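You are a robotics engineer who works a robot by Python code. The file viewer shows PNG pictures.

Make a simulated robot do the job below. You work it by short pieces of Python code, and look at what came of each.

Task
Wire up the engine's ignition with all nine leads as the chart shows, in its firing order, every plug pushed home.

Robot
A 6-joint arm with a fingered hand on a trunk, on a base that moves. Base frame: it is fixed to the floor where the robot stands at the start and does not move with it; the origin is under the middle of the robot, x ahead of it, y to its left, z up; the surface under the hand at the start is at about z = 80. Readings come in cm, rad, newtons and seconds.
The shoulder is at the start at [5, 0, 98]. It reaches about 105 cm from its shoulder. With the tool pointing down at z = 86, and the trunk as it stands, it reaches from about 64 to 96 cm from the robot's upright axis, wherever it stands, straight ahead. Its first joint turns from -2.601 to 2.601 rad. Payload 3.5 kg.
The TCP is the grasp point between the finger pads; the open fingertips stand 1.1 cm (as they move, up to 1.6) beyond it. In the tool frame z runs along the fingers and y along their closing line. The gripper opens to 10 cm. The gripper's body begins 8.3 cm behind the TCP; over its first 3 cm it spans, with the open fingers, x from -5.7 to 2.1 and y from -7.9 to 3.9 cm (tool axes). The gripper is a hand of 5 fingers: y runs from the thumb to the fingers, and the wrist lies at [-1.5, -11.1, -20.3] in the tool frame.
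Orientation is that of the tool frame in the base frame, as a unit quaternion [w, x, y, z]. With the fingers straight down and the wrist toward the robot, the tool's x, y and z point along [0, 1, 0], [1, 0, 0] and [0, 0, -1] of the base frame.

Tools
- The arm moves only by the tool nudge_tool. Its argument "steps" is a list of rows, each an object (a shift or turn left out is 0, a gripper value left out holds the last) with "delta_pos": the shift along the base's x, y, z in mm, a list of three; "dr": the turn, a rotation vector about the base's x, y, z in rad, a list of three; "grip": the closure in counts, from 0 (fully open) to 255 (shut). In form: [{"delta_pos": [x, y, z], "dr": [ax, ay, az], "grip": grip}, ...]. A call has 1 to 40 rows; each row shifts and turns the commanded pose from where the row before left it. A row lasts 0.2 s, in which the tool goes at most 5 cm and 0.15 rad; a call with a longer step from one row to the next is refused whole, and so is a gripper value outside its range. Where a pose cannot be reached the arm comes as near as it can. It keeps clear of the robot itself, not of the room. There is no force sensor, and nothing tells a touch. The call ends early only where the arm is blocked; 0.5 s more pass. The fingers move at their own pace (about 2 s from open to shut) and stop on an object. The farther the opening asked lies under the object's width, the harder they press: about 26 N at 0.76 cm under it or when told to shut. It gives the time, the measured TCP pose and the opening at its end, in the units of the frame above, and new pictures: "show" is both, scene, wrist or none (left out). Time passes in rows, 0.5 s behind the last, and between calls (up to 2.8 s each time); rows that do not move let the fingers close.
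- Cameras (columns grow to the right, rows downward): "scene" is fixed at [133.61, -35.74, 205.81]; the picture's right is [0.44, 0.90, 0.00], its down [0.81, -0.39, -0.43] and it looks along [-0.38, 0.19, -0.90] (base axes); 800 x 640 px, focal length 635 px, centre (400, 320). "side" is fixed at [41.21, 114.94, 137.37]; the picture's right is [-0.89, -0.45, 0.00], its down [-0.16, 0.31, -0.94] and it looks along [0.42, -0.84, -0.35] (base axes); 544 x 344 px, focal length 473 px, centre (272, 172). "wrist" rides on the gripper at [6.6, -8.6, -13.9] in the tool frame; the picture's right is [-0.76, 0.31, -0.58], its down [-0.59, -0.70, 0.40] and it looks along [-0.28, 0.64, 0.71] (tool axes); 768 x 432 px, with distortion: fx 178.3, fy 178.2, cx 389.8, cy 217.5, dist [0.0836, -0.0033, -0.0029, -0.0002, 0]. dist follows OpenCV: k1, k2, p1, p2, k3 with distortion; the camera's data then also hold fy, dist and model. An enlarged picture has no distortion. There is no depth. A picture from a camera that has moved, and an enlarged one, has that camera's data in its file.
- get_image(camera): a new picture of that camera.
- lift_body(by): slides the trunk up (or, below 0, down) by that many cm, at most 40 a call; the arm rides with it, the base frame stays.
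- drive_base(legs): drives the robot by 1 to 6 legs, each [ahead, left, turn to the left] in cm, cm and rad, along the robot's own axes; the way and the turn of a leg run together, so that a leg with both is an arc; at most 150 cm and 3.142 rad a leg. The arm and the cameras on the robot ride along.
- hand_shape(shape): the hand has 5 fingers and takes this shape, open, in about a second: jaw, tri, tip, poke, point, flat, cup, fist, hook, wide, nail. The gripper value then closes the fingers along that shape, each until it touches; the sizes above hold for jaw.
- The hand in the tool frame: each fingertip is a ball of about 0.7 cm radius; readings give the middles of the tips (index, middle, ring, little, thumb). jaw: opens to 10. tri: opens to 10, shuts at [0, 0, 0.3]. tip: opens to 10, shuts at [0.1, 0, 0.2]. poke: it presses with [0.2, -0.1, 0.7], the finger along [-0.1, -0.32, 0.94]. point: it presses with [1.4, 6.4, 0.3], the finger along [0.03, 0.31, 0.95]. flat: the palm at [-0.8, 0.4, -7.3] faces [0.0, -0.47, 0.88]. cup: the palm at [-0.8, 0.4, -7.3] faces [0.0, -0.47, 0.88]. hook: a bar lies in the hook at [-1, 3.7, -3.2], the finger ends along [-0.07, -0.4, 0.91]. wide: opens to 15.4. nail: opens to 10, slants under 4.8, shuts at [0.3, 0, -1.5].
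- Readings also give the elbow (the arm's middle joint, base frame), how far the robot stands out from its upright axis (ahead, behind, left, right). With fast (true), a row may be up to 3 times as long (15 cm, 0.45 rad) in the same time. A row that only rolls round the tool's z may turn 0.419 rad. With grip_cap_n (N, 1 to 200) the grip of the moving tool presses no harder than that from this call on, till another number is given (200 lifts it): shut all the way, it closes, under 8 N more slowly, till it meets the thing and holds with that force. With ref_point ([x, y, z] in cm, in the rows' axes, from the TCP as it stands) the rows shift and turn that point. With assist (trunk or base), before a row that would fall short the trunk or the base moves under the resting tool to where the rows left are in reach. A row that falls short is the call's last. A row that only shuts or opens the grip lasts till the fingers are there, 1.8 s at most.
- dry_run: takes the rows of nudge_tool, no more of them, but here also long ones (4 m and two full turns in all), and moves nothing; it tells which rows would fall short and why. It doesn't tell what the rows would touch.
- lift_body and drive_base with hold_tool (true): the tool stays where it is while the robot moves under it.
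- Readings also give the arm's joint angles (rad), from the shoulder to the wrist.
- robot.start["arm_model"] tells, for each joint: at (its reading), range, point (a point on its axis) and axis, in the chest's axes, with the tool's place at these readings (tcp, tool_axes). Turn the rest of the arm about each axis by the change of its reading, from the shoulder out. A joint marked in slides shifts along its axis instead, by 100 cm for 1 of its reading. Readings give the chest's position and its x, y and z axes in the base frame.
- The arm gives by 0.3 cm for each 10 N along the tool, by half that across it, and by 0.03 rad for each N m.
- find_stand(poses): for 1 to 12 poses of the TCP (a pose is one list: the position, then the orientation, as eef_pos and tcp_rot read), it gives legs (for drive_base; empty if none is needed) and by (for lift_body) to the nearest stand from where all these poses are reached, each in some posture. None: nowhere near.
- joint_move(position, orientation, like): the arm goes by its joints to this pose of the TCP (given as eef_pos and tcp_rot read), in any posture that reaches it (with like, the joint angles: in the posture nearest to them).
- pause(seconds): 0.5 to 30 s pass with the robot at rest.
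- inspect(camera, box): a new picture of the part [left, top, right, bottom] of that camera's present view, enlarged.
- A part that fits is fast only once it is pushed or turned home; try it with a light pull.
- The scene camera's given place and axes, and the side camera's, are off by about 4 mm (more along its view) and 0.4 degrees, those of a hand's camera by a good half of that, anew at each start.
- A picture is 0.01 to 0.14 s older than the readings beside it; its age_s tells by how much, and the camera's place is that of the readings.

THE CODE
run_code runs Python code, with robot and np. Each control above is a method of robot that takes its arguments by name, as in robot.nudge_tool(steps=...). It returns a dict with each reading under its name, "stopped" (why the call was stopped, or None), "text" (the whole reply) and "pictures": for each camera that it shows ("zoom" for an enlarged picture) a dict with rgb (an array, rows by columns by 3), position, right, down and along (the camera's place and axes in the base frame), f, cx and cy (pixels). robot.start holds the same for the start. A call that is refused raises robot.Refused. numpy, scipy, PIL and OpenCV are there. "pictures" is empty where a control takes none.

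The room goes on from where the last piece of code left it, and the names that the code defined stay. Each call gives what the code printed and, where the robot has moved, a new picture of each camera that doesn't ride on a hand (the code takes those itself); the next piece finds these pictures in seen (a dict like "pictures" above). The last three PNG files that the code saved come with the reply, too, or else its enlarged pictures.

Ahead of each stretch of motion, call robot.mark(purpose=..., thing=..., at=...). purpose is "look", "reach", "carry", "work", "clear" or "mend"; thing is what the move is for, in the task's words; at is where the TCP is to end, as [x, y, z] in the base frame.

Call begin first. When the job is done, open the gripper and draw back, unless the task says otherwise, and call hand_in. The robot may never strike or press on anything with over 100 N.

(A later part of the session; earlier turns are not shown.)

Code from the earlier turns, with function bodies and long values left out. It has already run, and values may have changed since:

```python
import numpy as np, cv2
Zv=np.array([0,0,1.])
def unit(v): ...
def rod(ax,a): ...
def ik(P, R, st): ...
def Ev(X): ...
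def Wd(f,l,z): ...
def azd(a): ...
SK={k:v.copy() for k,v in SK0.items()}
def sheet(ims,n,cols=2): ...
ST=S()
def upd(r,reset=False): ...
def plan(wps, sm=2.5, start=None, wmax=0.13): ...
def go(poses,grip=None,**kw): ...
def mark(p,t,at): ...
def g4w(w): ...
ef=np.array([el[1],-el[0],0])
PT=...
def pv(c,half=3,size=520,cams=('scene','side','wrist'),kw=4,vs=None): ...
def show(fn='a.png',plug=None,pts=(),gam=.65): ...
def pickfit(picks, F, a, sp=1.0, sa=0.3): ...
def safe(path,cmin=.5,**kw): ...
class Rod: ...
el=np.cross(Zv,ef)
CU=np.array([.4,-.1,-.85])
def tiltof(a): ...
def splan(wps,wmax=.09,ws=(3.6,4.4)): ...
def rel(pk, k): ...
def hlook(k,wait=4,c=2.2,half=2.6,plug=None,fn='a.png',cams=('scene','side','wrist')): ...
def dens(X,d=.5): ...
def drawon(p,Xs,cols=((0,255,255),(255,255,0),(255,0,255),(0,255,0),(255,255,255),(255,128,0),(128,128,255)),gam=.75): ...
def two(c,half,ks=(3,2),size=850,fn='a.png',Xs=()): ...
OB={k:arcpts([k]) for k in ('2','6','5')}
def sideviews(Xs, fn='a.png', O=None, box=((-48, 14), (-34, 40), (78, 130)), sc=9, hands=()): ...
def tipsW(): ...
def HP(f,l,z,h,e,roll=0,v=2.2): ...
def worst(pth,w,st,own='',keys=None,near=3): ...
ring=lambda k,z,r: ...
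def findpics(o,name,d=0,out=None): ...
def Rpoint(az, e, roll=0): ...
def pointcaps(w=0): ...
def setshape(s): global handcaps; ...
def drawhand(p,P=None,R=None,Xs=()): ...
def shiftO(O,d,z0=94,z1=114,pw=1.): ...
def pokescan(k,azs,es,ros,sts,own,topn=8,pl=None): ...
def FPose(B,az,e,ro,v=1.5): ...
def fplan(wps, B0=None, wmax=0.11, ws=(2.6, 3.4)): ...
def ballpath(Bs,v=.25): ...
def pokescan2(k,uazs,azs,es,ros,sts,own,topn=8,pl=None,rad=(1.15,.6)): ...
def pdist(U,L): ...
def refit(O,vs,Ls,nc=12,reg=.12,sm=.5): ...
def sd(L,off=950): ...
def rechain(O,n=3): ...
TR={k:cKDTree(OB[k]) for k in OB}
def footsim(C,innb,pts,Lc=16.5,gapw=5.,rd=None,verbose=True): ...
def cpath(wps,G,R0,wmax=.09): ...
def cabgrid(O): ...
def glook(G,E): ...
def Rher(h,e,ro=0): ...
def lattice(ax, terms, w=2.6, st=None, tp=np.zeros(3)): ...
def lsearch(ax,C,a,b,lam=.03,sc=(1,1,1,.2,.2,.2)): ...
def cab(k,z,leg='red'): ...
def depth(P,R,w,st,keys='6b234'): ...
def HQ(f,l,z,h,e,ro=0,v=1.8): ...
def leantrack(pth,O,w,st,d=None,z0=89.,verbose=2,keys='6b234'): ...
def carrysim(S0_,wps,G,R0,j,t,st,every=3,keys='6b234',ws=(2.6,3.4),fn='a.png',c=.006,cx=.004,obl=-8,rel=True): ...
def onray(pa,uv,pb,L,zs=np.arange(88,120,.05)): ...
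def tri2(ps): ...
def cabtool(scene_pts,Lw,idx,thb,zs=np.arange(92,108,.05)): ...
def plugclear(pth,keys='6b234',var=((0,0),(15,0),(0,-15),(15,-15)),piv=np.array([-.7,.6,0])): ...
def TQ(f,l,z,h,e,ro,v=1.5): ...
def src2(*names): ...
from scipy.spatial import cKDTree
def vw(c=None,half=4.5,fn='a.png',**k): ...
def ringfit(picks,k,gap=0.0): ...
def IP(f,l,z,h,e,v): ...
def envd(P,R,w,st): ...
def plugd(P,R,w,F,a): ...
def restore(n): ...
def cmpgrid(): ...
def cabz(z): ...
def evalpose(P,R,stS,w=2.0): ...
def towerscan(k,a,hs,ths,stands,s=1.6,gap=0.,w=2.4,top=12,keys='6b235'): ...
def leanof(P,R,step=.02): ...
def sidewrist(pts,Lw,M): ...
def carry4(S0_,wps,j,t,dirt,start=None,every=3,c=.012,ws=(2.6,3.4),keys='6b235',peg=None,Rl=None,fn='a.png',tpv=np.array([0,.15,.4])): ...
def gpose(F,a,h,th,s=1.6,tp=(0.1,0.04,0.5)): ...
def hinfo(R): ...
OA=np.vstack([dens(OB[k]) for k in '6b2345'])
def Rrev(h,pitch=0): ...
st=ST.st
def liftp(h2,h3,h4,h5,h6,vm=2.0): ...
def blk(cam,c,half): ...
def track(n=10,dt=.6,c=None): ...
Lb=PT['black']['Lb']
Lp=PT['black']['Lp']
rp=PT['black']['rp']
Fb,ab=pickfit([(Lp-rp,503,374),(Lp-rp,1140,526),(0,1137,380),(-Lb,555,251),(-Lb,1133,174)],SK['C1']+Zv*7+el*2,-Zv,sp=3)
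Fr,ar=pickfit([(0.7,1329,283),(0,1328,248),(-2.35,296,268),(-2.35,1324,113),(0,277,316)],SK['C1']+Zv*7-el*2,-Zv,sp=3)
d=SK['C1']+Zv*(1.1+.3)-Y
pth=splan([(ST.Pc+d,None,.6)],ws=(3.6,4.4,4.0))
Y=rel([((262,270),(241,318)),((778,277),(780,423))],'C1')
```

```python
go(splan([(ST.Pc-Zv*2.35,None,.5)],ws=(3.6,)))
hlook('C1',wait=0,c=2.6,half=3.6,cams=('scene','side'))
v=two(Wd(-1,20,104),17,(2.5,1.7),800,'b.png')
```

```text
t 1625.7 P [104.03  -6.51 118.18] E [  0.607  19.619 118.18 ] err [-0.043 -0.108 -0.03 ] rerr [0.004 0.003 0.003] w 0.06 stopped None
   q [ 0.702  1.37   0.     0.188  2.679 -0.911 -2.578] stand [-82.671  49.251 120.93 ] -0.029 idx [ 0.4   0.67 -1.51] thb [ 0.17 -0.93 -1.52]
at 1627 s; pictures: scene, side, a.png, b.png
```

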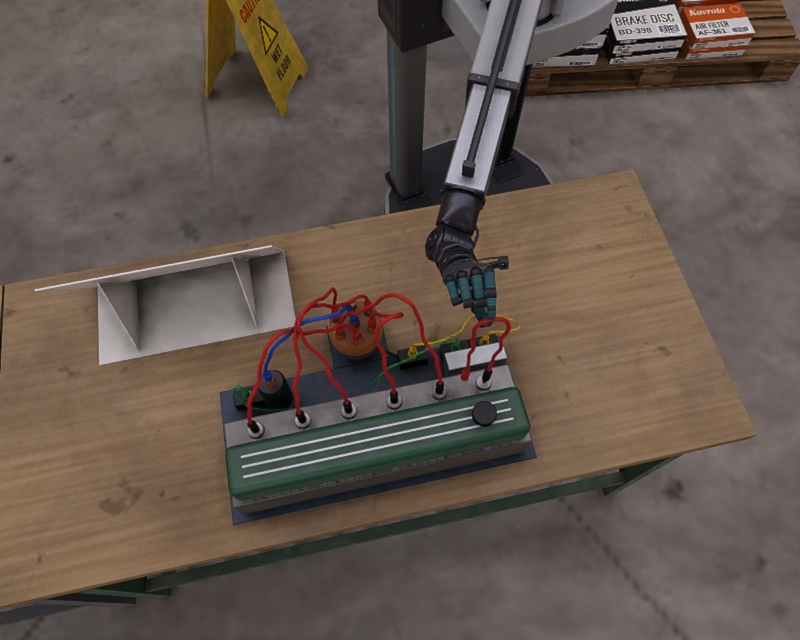

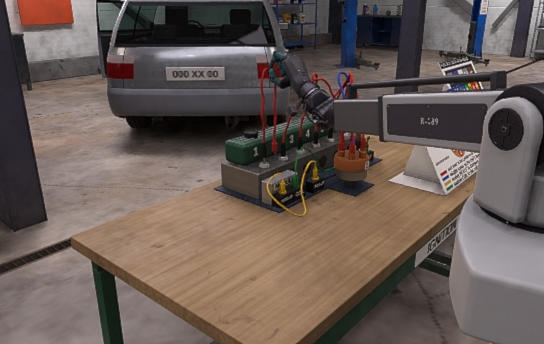

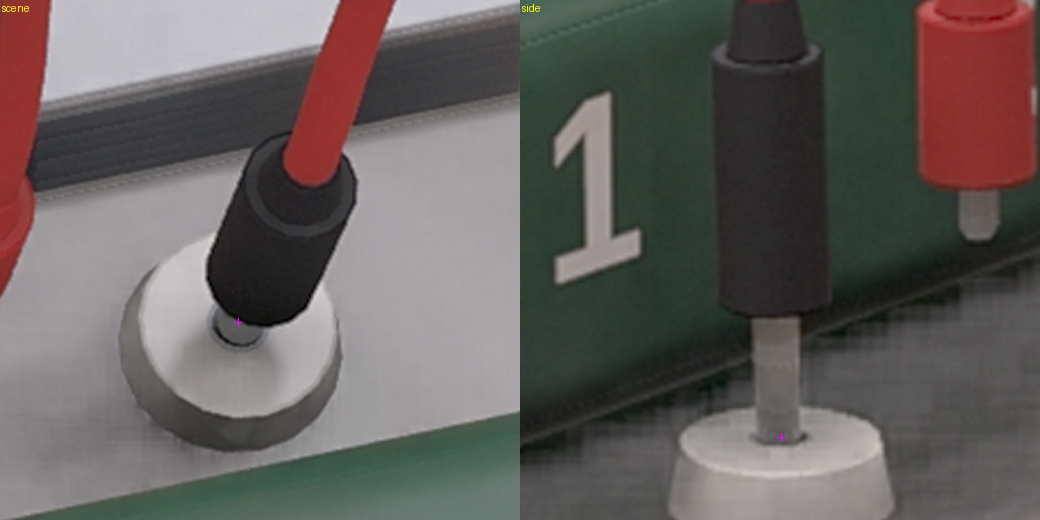

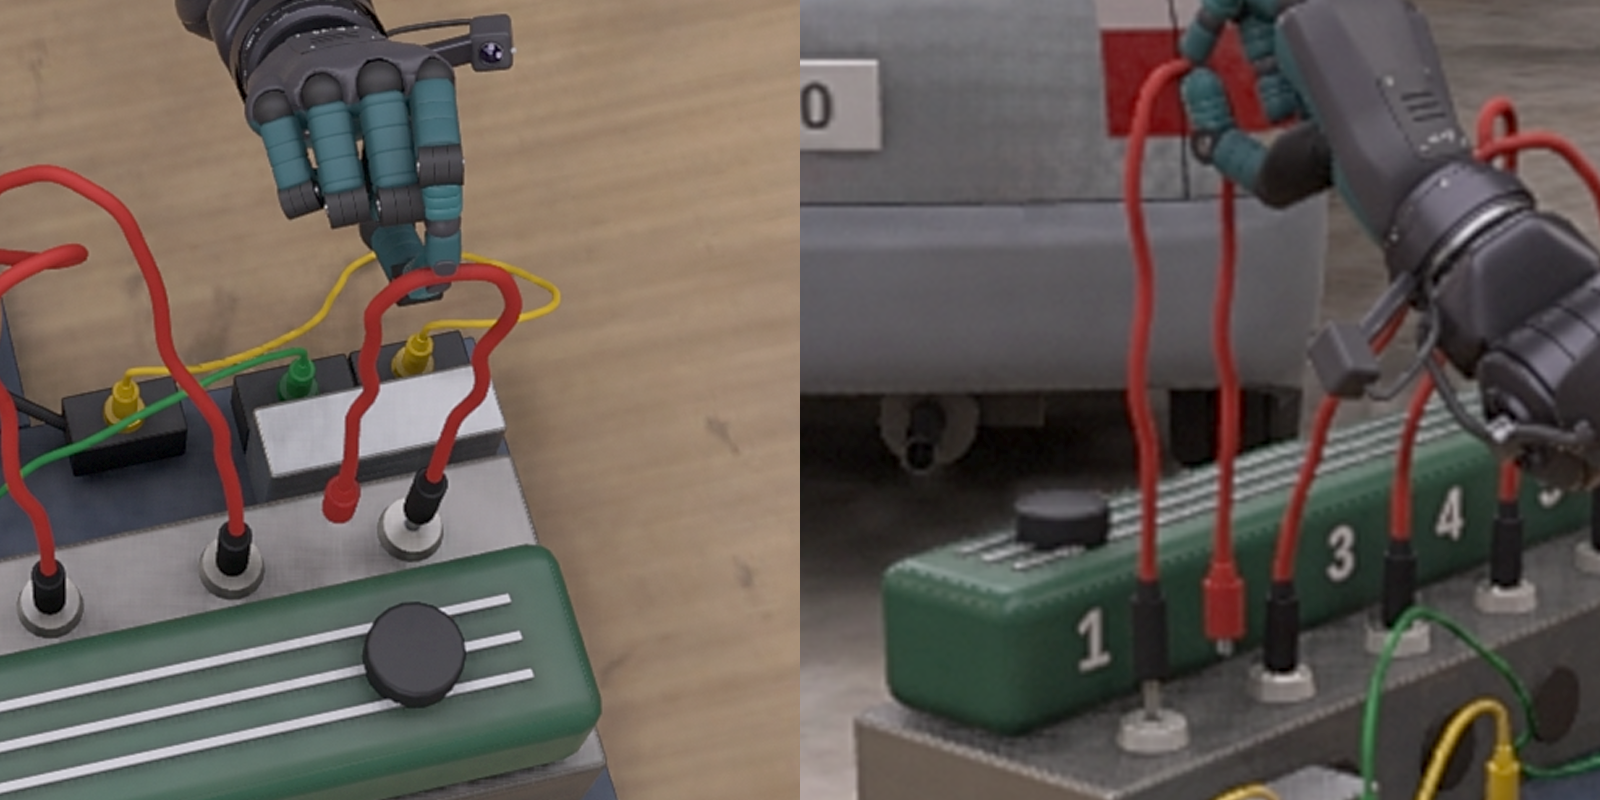

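```python
keep=[]
for Lc in (16.5,19.):
  for tilt in (3,6):
    S_=Sim('C1',-97,OA,Lc=Lc,gapw=4.8); a_=unit(Zv+azd(-97)*np.tan(np.radians(tilt))); S_.F=SK['C1']+a_*1.8; y_=unit(azd(-97)-a_*(azd(-97)@a_)); S_.R0=np.stack([a_,y_,np.cross(a_,y_)],1)
    for _ in range(6): S_.step(it=30)
    print(Lc,tilt,*S_.info(),'apex',Ev((S_.X[12]+S_.X[13])/2)[0].round(1)); keep.append(S_.X.copy())
print('now',Ev(ST.Pc+ST.Rc@CU)[0].round(1))
sideviews(keep,'a.png',OA[::4],box=((-24,18),(-6,34),(79,122)),sc=12)
for l_ in (16,14,12,10):
  for z_ in (117.5,116.5):
    for ro in (0,15,25):
      R_=rod(azd(-3),np.radians(ro))@ST.Rc; print(l_,z_,ro,worst([(Wd(.6,l_,z_),R_)],2,st,keys=['2','3']),ik(Wd(.6,l_,z_),R_,st)[0][3:].round(2))
```

```text
16.5 3 tip [-0.6 17.2 88.6] tilt 17 az -92 top [ -1.  12. 113.] env 12@[-1. 17. 89.] lead 1@[ -1.  13. 101.] apex [ -0.9  10.6 112.7]
16.5 6 tip [-0.1 19.1 88.6] tilt 29 az -92 top [ -0.  10. 112.] env 12@[-0. 19. 89.] lead 2@[ -0.  13. 100.] apex [ -0.5   8.5 111.2]
19.0 3 tip [-0.4 18.6 89.4] tilt 19 az -97 top [ -1.  14. 114.]  apex [ -1.2  11.7 113.4]
19.0 6 tip [-0.4 18.  89. ] tilt 21 az -97 top [ -1.  12. 113.] lead 1@[ -1.  13. 102.] apex [ -1.3  10.3 112.7]
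now [ -0.2  20.2 118.1]
16 117.5 0 {'2': (3.2, 'plm', 0), '3': (5.4, 'plm', 0)} [ 0.21  2.64 -0.94 -2.53]
16 117.5 15 {'2': (2.8, 'plm', 0), '3': (4.5, 'lit', 0)} [ 0.2   2.83 -0.84 -2.46]
16 117.5 25 {'2': (2.4, 'plm', 0), '3': (4.1, 'lit', 0)} [ 0.19  2.97 -0.76 -2.42]
16 116.5 0 {'2': (2.7, 'plm', 0), '3': (4.9, 'lit', 0)} [ 0.21  2.65 -0.95 -2.54]
16 116.5 15 {'2': (2.2, 'plm', 0), '3': (3.9, 'lit', 0)} [ 0.2   2.84 -0.85 -2.47]
16 116.5 25 {'2': (1.8, 'plm', 0), '3': (3.6, 'lit', 0)} [ 0.19  2.97 -0.78 -2.43]
14 117.5 0 {'2': (1.7, 'plm', 0), '3': (3.7, 'lit', 0)} [ 0.22  2.62 -0.95 -2.5 ]
14 117.5 15 {'2': (1.4, 'plm', 0), '3': (3.1, 'lit', 0)} [ 0.21  2.81 -0.84 -2.43]
14 117.5 25 {'2': (1.1, 'plm', 0), '3': (2.5, 'lit', 0)} [ 0.2   2.93 -0.77 -2.39]
14 116.5 0 {'2': (1.3, 'plm', 0), '3': (3.3, 'lit', 0)} [ 0.22  2.63 -0.96 -2.51]
14 116.5 15 {'2': (0.8, 'plm', 0), '3': (2.4, 'lit', 0)} [ 0.21  2.81 -0.86 -2.43]
14 116.5 25 {'2': (0.4, 'plm', 0), '3': (1.8, 'lit', 0)} [ 0.2   2.94 -0.78 -2.39]
12 117.5 0 {'2': (0.5, 'plm', 0), '3': (2.1, 'lit', 0)} [ 0.23  2.6  -0.96 -2.48]
12 117.5 15 {'2': (0.2, 'plm', 0), '3': (1.9, 'lit', 0)} [ 0.22  2.78 -0.85 -2.39]
12 117.5 25 {'2': (-0.1, 'plm', 0), '3': (1.2, 'lit', 0)} [ 0.21  2.9  -0.77 -2.35]
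12 116.5 0 {'2': (-0.1, 'plm', 0), '3': (1.6, 'lit', 0)} [ 0.23  2.61 -0.97 -2.49]
12 116.5 15 {'2': (-0.5, 'plm', 0), '3': (1.1, 'lit', 0)} [ 0.22  2.78 -0.86 -2.4 ]
12 116.5 25 {'2': (-0.9, 'plm', 0), '3': (0.4, 'lit', 0)} [ 0.21  2.91 -0.78 -2.35]
10 117.5 0 {'2': (-0.2, 'plm', 0), '3': (0.8, 'lit', 0)} [ 0.24  2.58 -0.97 -2.45]
10 117.5 15 {'2': (-0.6, 'plm', 0), '3': (0.6, 'lit', 0)} [ 0.23  2.75 -0.85 -2.36]
10 117.5 25 {'2': (-0.9, 'plm', 0), '3': (0.4, 'lit', 0)} [ 0.22  2.87 -0.77 -2.31]
10 116.5 0 {'2': (-0.8, 'plm', 0), '3': (0.3, 'lit', 0)} [ 0.24  2.59 -0.98 -2.46]
10 116.5 15 {'2': (-1.2, 'plm', 0), '3': (0.1, 'lit', 0)} [ 0.23  2.76 -0.87 -2.37]
10 116.5 25 {'2': (-1.5, 'plm', 0), '3': (-0.4, 'lit', 0)} [ 0.22  2.88 -0.79 -2.32]
at 1627 s; pictures: a.png
```

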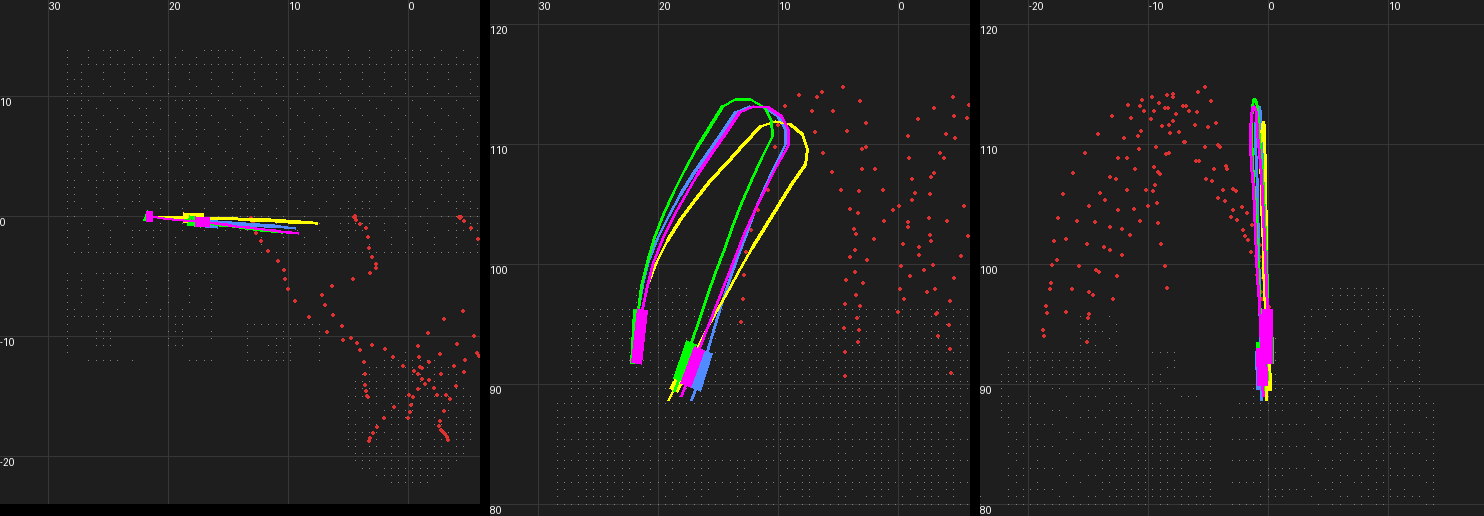

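```python
R1=rod(azd(-3),np.radians(12))@ST.Rc; P1=Wd(0.8,14.6,117.4)
print(hinfo(R1))
p1=splan([((ST.Pc+P1)/2+Zv*.2,rod(azd(-3),np.radians(6))@ST.Rc,.8),(P1,R1,.8)],ws=(3.6,))
P2=Wd(-4.5,16.3,117.6)
p2=plan([(P1-R1[:,2]*1.5,R1,.7),(P2,R1,1.3)],start=(P1,R1),sm=2)
pth=p1+[(P1,R1)]*2+p2
print(worst(pth,2.6,st,keys=['2','3'])); assert safe(pth,.5,w=3)
mark('clear','bend of red lead 1',P2)
go(pth,grip={len(p1)-1:g4w(2.8)}); upd(robot.pause(seconds=2))
v=two(Wd(-1,17,104),17,(2.5,1.7),900,'a.png')
pv(SK['C1']+Zv*3-el*3,6.5,800,kw=4,cams=('scene','side')); show('b.png',pts=[SK['C1']])
```

```text
z(az   -3 el   2) y(az  -83 el -78)
{'2': (1.8, 'plm', 12), '3': (3.6, 'lit', 10)}
rows 21 clear (9.13, 'pT5', 'boom', 10) qmargin (np.float64(0.085), 12, array([ 0.74,  1.36,  0.  ,  0.21,  2.78, -0.86, -2.45])) jump 0.02 qend [ 0.76  1.35  0.    0.15  2.76 -0.88 -2.44]
   self 4.31
t 1632.5 P [ 98.14  -8.59 117.4 ] E [ -4.632  16.218 117.4  ] err [-0.148 -0.048 -0.2  ] rerr [-0.     0.004  0.004] w 2.75 stopped None
   q [ 0.757  1.346  0.     0.154  2.756 -0.885 -2.433] stand [-82.681  49.249 120.93 ] -0.029 idx [ 0.18  1.93 -1.4 ] thb [ 0.19 -2.17 -1.51]
at 1637 s; pictures: scene, side, a.png, b.png
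```

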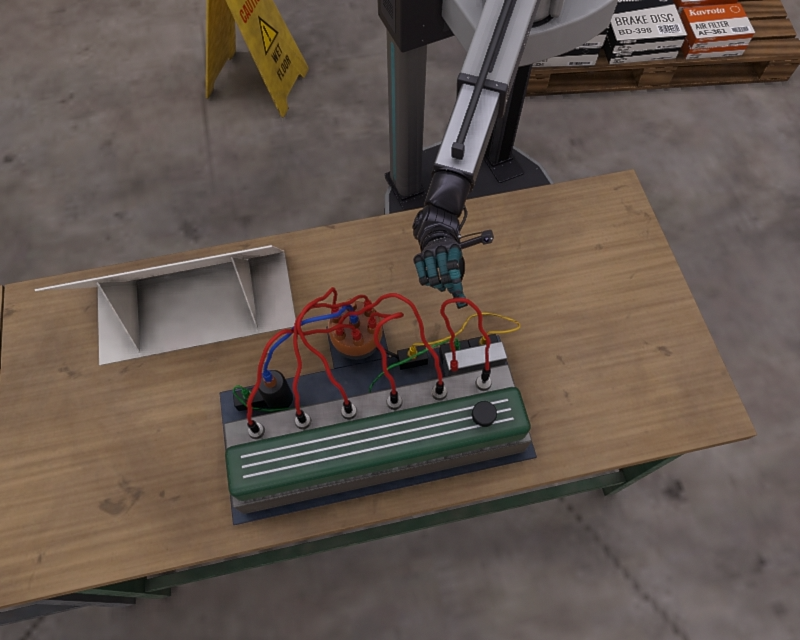

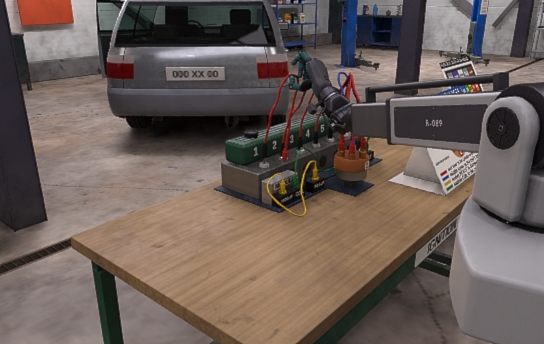

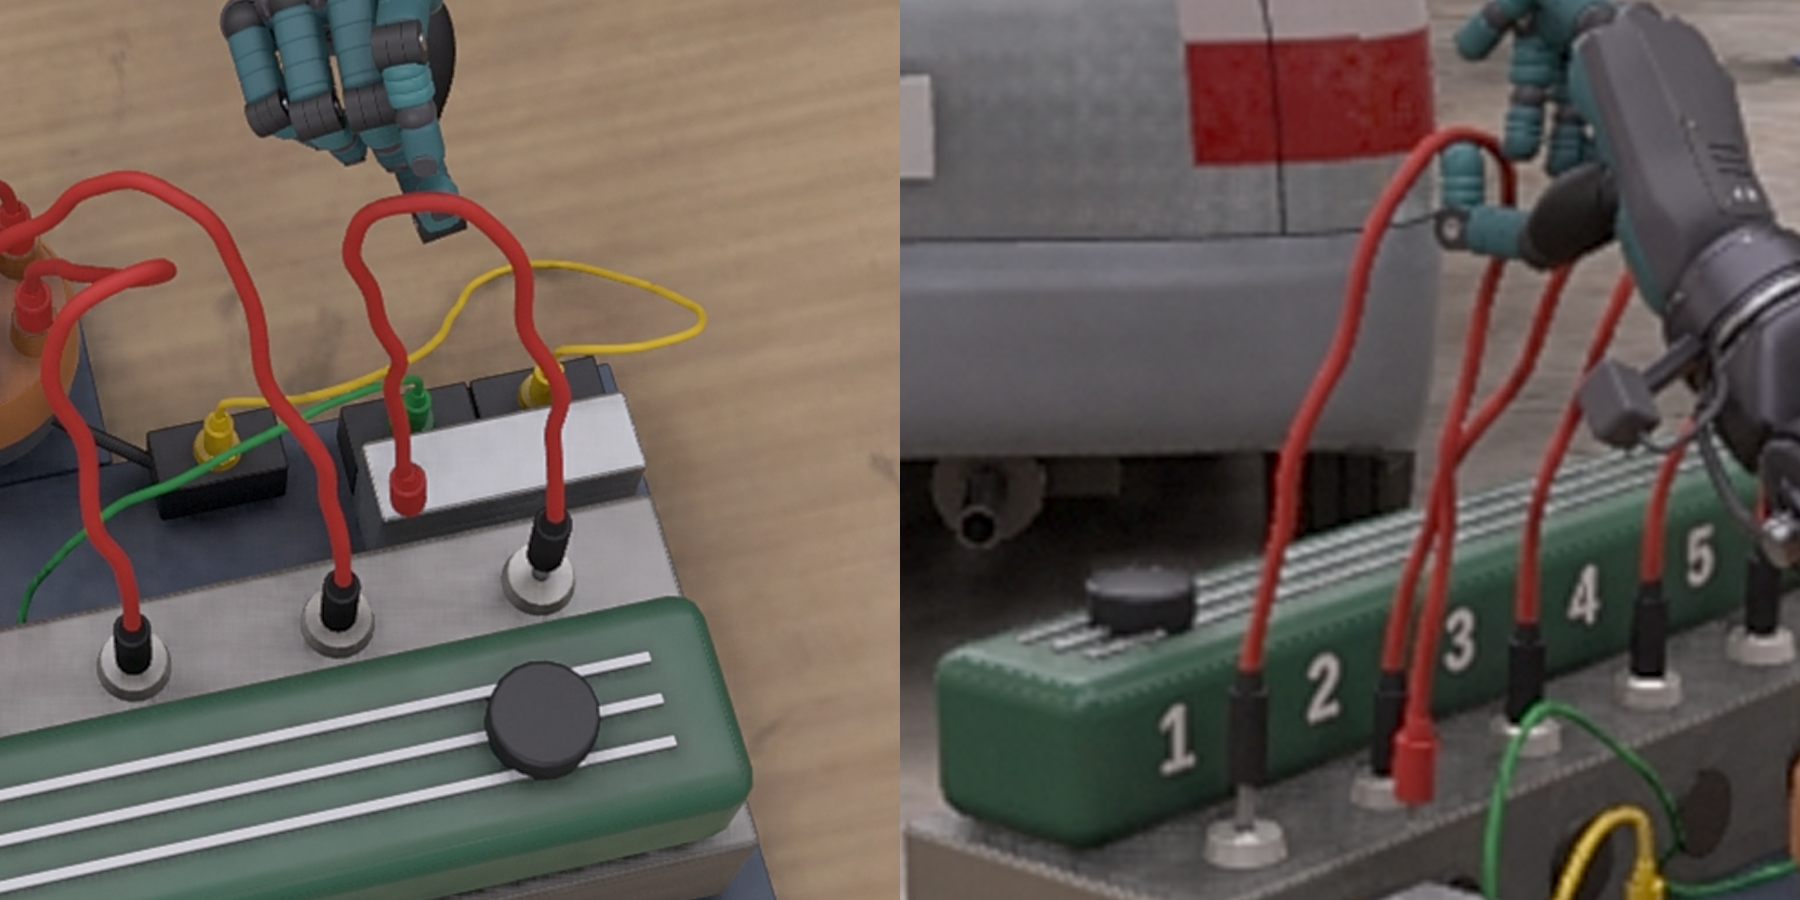

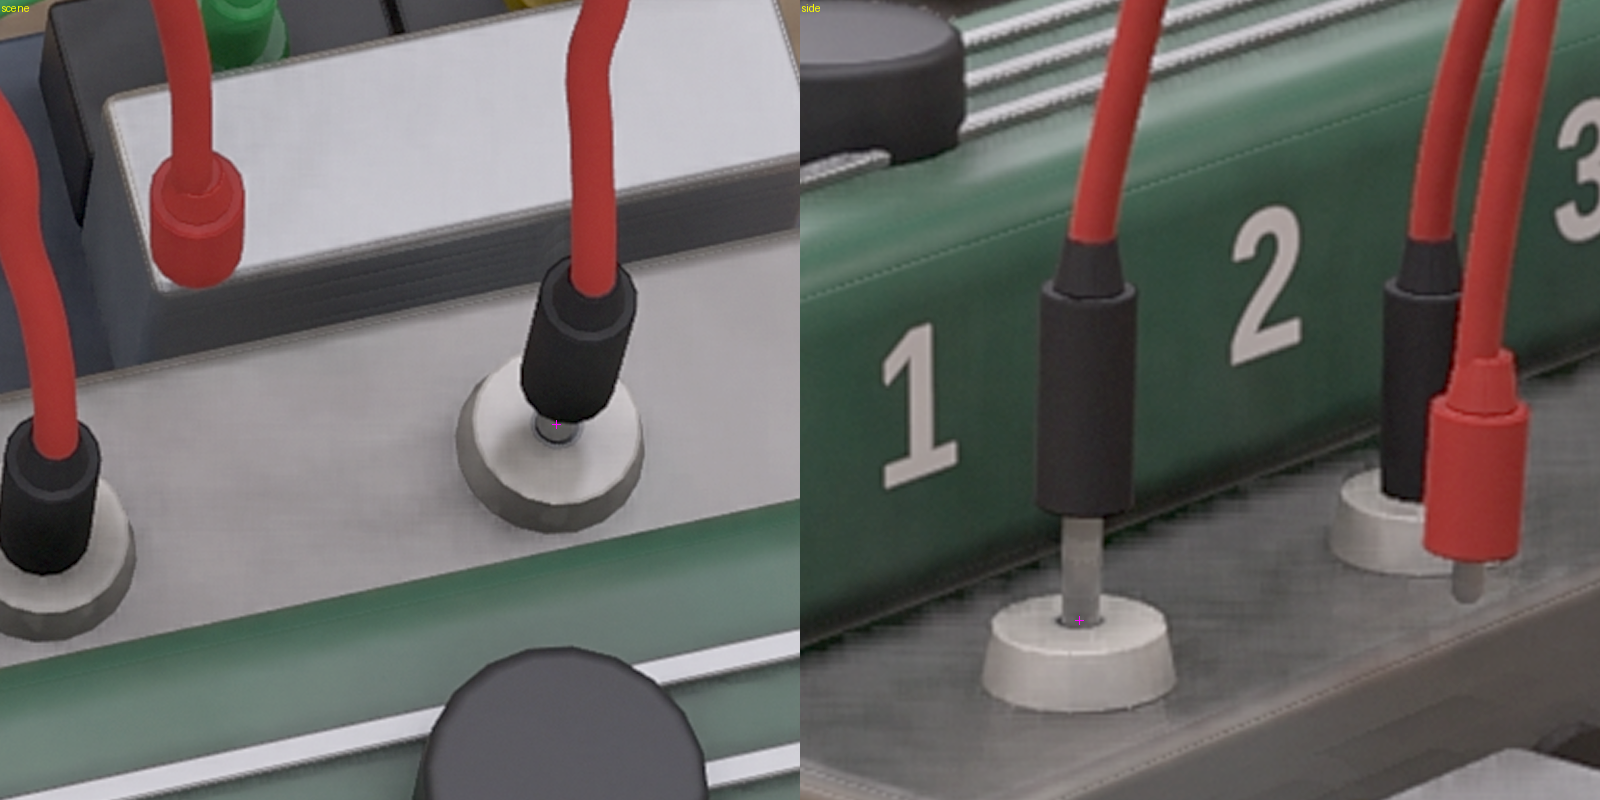

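```python
tt=ST.tips[4]; print('thumb',Ev(ST.Pc+ST.Rc@tt)[0].round(1))
ST.pv=v; ST.pvs=900
print('apex',Ev(tri2([(432,203),(1452,134)]))[0].round(1),'red ring',Ev(tri2([(407,489),(1416,738)]))[0].round(1))
def Rr(h,p,ro): return rod(azd(h),np.radians(ro))@Rrev(h,p)
res=[]
for T_ in ((-0.8,11,112.3),):
  for h in (-25,-15,-5,5,15):
    for p in (20,35,50,65):
      for ro in (-30,-15,0,15):
        R_=Rr(h,p,ro); P_=Wd(*T_)-R_@tt; q=ik(P_,R_,st)[0]
        w_=worst([(P_,R_)],2.8,st,keys=['2','3','5','4']); m=min((x[0],k,x[1]) for k,x in w_.items())
        res.append((m,h,p,ro,q[3:].round(2).tolist()))
res.sort(key=lambda x:-x[0][0])
for r_ in res:
    if abs(r_[4][2])>.33 and 0.3<r_[4][1]<2.8 and r_[0][0]>.5: print(r_)
```

```text
thumb [ -6.   17.  115.6]
apex [ -5.4  16.5 116.2] red ring [-3.9 16.7 93.1]
((2.2, '2', 'thb'), -15, 20, 0, [0.24, 0.39, -0.67, -0.46])
((2.1, '2', 'thb'), -5, 20, 0, [0.25, 0.61, -0.77, -0.73])
((2.1, '2', 'thb'), -5, 20, 15, [0.27, 0.8, -0.87, -0.66])
((2.0, '3', 'lit'), -15, 20, 15, [0.25, 0.64, -0.74, -0.45])
((2.0, '2', 'thb'), -15, 35, -15, [0.2, 0.56, -0.34, -0.85])
((2.0, '2', 'thb'), -15, 35, 0, [0.21, 0.77, -0.41, -0.8])
((2.0, '2', 'thb'), -5, 20, -15, [0.24, 0.41, -0.65, -0.78])
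((2.0, '2', 'thb'), 5, 20, -30, [0.23, 0.51, -0.61, -1.17])
((2.0, '2', 'thb'), 5, 20, -15, [0.25, 0.64, -0.76, -1.06])
((2.0, '2', 'thb'), 5, 20, 0, [0.27, 0.77, -0.9, -0.95])
((2.0, '2', 'thb'), 5, 20, 15, [0.29, 0.9, -1.02, -0.82])
((2.0, '2', 'thb'), 15, 20, -30, [0.24, 0.74, -0.73, -1.45])
((2.0, '2', 'thb'), 15, 20, -15, [0.26, 0.8, -0.89, -1.27])
((2.0, '2', 'thb'), 15, 20, 0, [0.29, 0.88, -1.04, -1.11])
((2.0, '2', 'thb'), 15, 20, 15, [0.32, 0.97, -1.17, -0.95])
((1.9, '2', 'thb'), -5, 35, -30, [0.2, 0.86, -0.39, -1.44])
((1.9, '2', 'thb'), -5, 35, -15, [0.21, 0.93, -0.49, -1.26])
((1.6, '3', 'lit'), -25, 20, 15, [0.24, 0.4, -0.64, -0.16])
((1.6, '2', 'thb'), -5, 35, 0, [0.23, 1.02, -0.58, -1.09])
((1.6, '2', 'thb'), 5, 35, -30, [0.21, 1.1, -0.57, -1.71])
((1.5, '2', 'thb'), -25, 65, -30, [0.18, 2.61, -0.4, -3.14])
((1.5, '2', 'thb'), -25, 65, -15, [0.18, 2.78, -0.4, -3.05])
((1.5, '2', 'thb'), 5, 35, -15, [0.23, 1.11, -0.67, -1.46])
((1.4, '3', 'lit'), -15, 35, 15, [0.22, 0.95, -0.48, -0.73])
((1.4, '2', 'thb'), -5, 35, 15, [0.24, 1.12, -0.66, -0.93])
((1.4, '2', 'thb'), 5, 35, 0, [0.25, 1.15, -0.76, -1.25])
((1.4, '2', 'thb'), 15, 35, 0, [0.27, 1.22, -0.95, -1.35])
((1.3, '2', 'thb'), 5, 35, 15, [0.26, 1.21, -0.85, -1.05])
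((1.3, '2', 'thb'), 15, 35, -30, [0.23, 1.21, -0.76, -1.84])
((1.3, '2', 'thb'), 15, 35, -15, [0.25, 1.2, -0.86, -1.58])
((1.3, '3', 'thb'), 15, 35, 15, [0.29, 1.26, -1.03, -1.13])
((1.1, '2', 'thb'), -5, 50, -30, [0.2, 1.65, -0.48, -2.19])
((1.0, '2', 'thb'), -5, 50, -15, [0.2, 1.64, -0.5, -1.92])
((0.9, '2', 'thb'), -15, 65, -30, [0.19, 2.24, -0.55, -2.76])
((0.9, '2', 'thb'), -15, 65, -15, [0.19, 2.36, -0.52, -2.61])
((0.8, '2', 'thb'), -5, 50, 0, [0.21, 1.64, -0.52, -1.66])
((0.7, '2', 'thb'), 5, 50, -30, [0.22, 1.62, -0.7, -2.17])
((0.6, '2', 'plm'), -15, 65, 0, [0.19, 2.48, -0.49, -2.47])
((0.6, '2', 'thb'), 5, 50, -15, [0.23, 1.61, -0.72, -1.9])
at 1637 s; pictures: none, as the robot has not moved
```

```python
def TT(f,l,z,h,p,ro,v): R_=Rr(h,p,ro); return (Wd(f,l,z)-R_@tt,R_,v)
wps=[TT(-2.8,16.3,115.5,-2,76,4,1.0),TT(-1.0,14.8,114.9,-2,62,0,.8),TT(-.8,12.8,113.7,-3,47,-4,.8),TT(-.9,11.3,112.6,-4,34,-6,.7)]
pth=splan(wps,wmax=.075,ws=(3.6,))
for P_,R_ in pth[::2]: print(Ev(P_+R_@tt)[0].round(1),min((x[0],k,x[1]) for k,x in worst([(P_,R_)],2.8,st,keys=['2','3']).items()),ik(P_,R_,st)[0][3:].round(2))
assert safe(pth,.5,w=2.8)
mark('mend','loop of red lead 1',pth[-1][0]); go(pth); upd(robot.pause(seconds=1.5))
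v=two(Wd(-1,15,104),17,(2.5,1.7),900,'a.png',[tipsW()])
```

```text
[ -5.9  17.  115.6] (4.0, '2', 'lit') [ 0.15  2.75 -0.88 -2.43]
[ -5.   16.8 115.5] (3.7, '2', 'lit') [ 0.16  2.67 -0.84 -2.4 ]
[ -3.4  16.4 115.5] (3.6, '2', 'lit') [ 0.17  2.52 -0.78 -2.34]
[ -2.2  15.7 115.3] (3.7, '2', 'lit') [ 0.18  2.33 -0.7  -2.23]
[ -1.3  14.9 114.9] (3.8, '2', 'plm') [ 0.19  2.1  -0.62 -2.06]
[ -0.9  13.9 114.4] (3.6, '2', 'thb') [ 0.19  1.82 -0.56 -1.85]
[ -0.9  12.9 113.8] (2.9, '2', 'thb') [ 0.2   1.51 -0.53 -1.6 ]
[ -0.9  12.  113.1] (2.4, '2', 'thb') [ 0.21  1.2  -0.54 -1.34]
[ -0.9  11.4 112.7] (2.0, '2', 'thb') [ 0.22  1.   -0.56 -1.17]
[ -0.9  11.3 112.6] (2.0, '2', 'thb') [ 0.22  0.96 -0.57 -1.13]
rows 19 clear (11.99, 'pC2', 'thb', 18) qmargin (np.float64(0.11), 0, array([ 0.76,  1.35,  0.  ,  0.15,  2.75, -0.88, -2.43])) jump 0.16 qend [ 0.79  1.59  0.    0.22  0.96 -0.57 -1.13]
   self 4.13
t 1642.3 P [103.11 -15.37 112.48] E [  1.787  10.79  112.48 ] err [ 0.027 -0.154 -0.193] rerr [ 0.004 -0.002  0.006] w 2.75 stopped None
   q [ 0.789  1.592  0.     0.223  0.963 -0.574 -1.138] stand [-82.666  49.232 120.93 ] -0.029 idx [ 0.18  1.93 -1.4 ] thb [ 0.19 -2.17 -1.51]
at 1644 s; pictures: scene, side, a.png
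```

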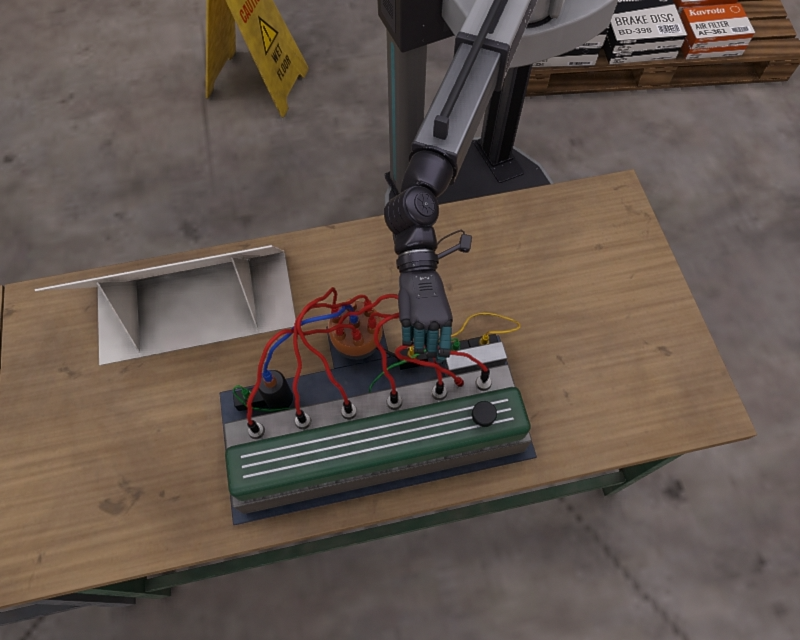

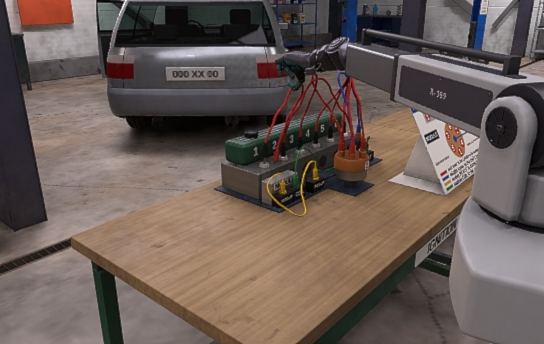

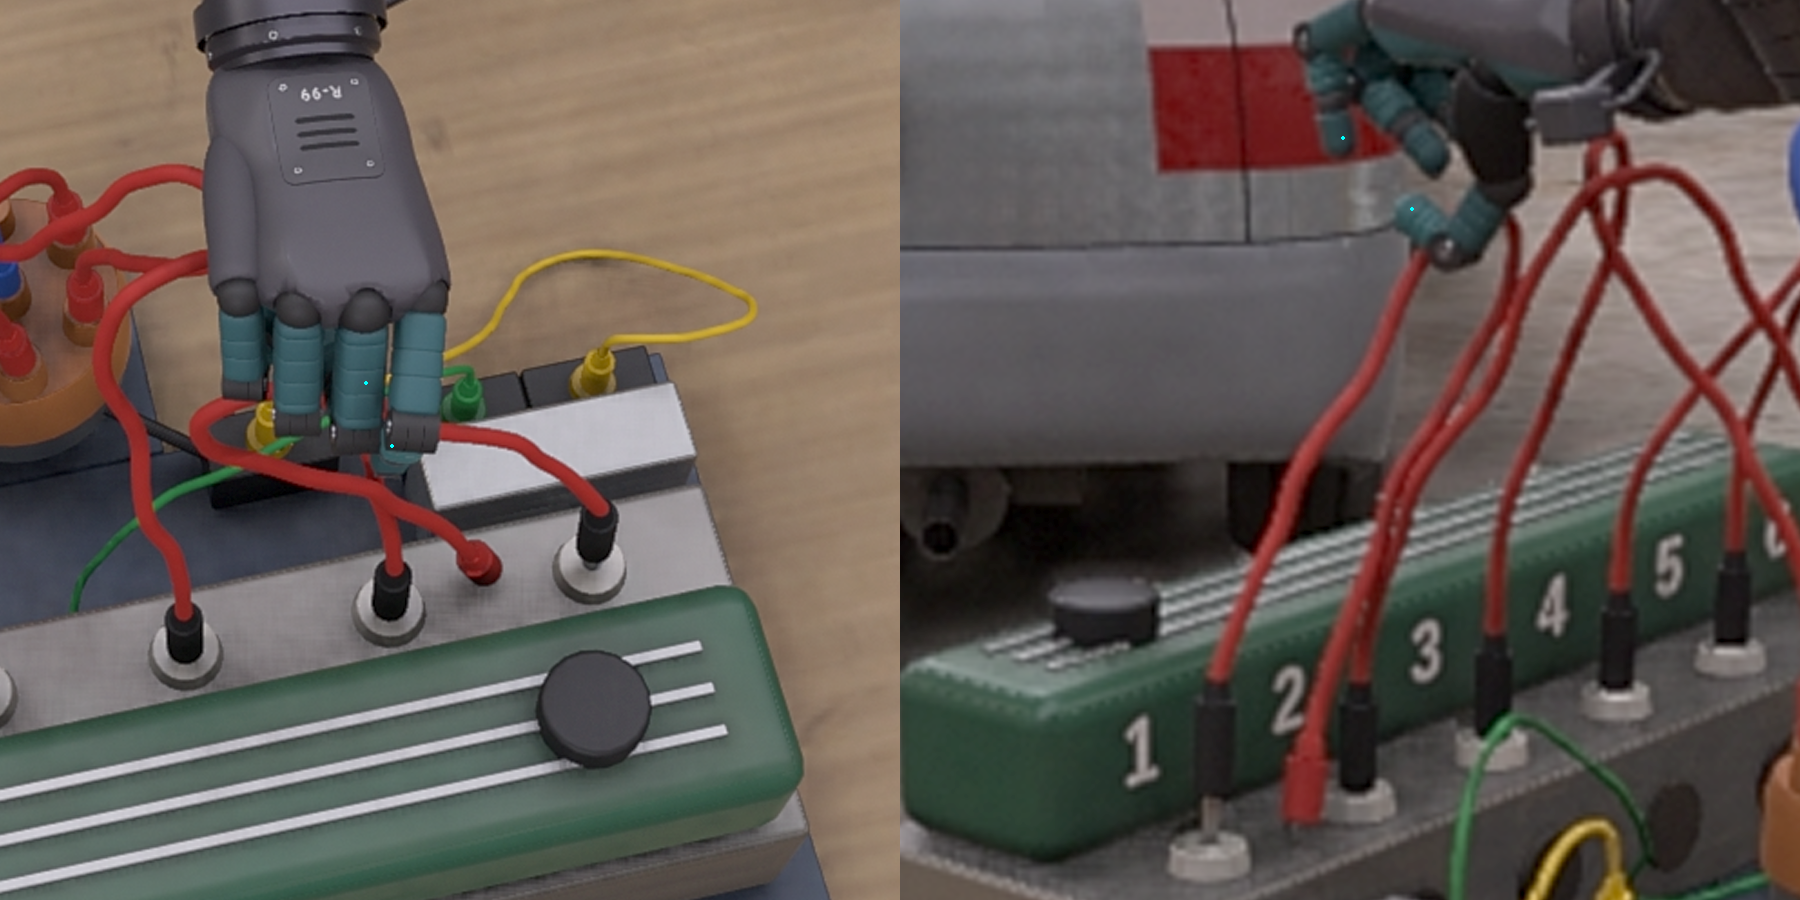

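```python
S_=Sim('C1',-97,OA,Lc=16.5,gapw=4.8); S_.rd=Rod('black',Lc=16.5,gapw=4.8,leg=20.3); a_=unit(Zv+azd(-97)*np.tan(np.radians(6))); S_.F=SK['C1']+a_*1.8; y_=unit(azd(-97)-a_*(azd(-97)@a_)); S_.R0=np.stack([a_,y_,np.cross(a_,y_)],1)
for _ in range(4): S_.step(it=30)
print(*S_.info())
O1=dens(S_.X)
sp_=[(592,560),(600,510),(570,480),(520,443),(440,432),(330,408),(240,403),(200,425),(215,455),(290,478),(370,492),(430,525),(465,550),(487,573)]
ss_=[(1213,795),(1218,680),(1245,600),(1285,520),(1305,460),(1360,385),(1420,260),(1465,212),(1500,212),(1513,235),(1505,300),(1460,390),(1395,490),(1370,580),(1330,680),(1312,735),(1300,830)]
Tr=tri2([(488,575),(1300,828)]); s_=np.r_[0,np.cumsum(np.linalg.norm(np.diff(O1,axis=0),axis=1))]; O1=O1+np.outer(np.clip((s_-(s_[-1]-25))/25,0,1),Tr-O1[-1])
O1=refit(O1,v,[sp_,sd(ss_,900)]); print(Ev(Tr),Ev(O1[O1[:,2].argmax()]),len(O1))
OB['1']=O1; TR['1']=cKDTree(dens(O1)); print(worst([(ST.Pc,ST.Rc)],2.8,st,keys=['1','2']))
sheet([drawon(p,[O1[::2]]) for p in v],'a.png',2)
pv(SK['C1']+Zv*3-el*2,5,800,kw=4,cams=('scene','side')); show('b.png',pts=[SK['C1']])
```

```text
tip [ 0.9 20.5 88.6] tilt 39 az -97 top [ -1.   7. 112.] env 17@[ 1. 21. 89.] lead 3@[-0. 13. 98.]
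[[-0.629 19.742 89.469]] [[ -1.123   7.71  112.12 ]] 112
{'1': (0.9, 'thb', 0), '2': (2.0, 'thb', 0)}
at 1644 s; pictures: a.png, b.png
```

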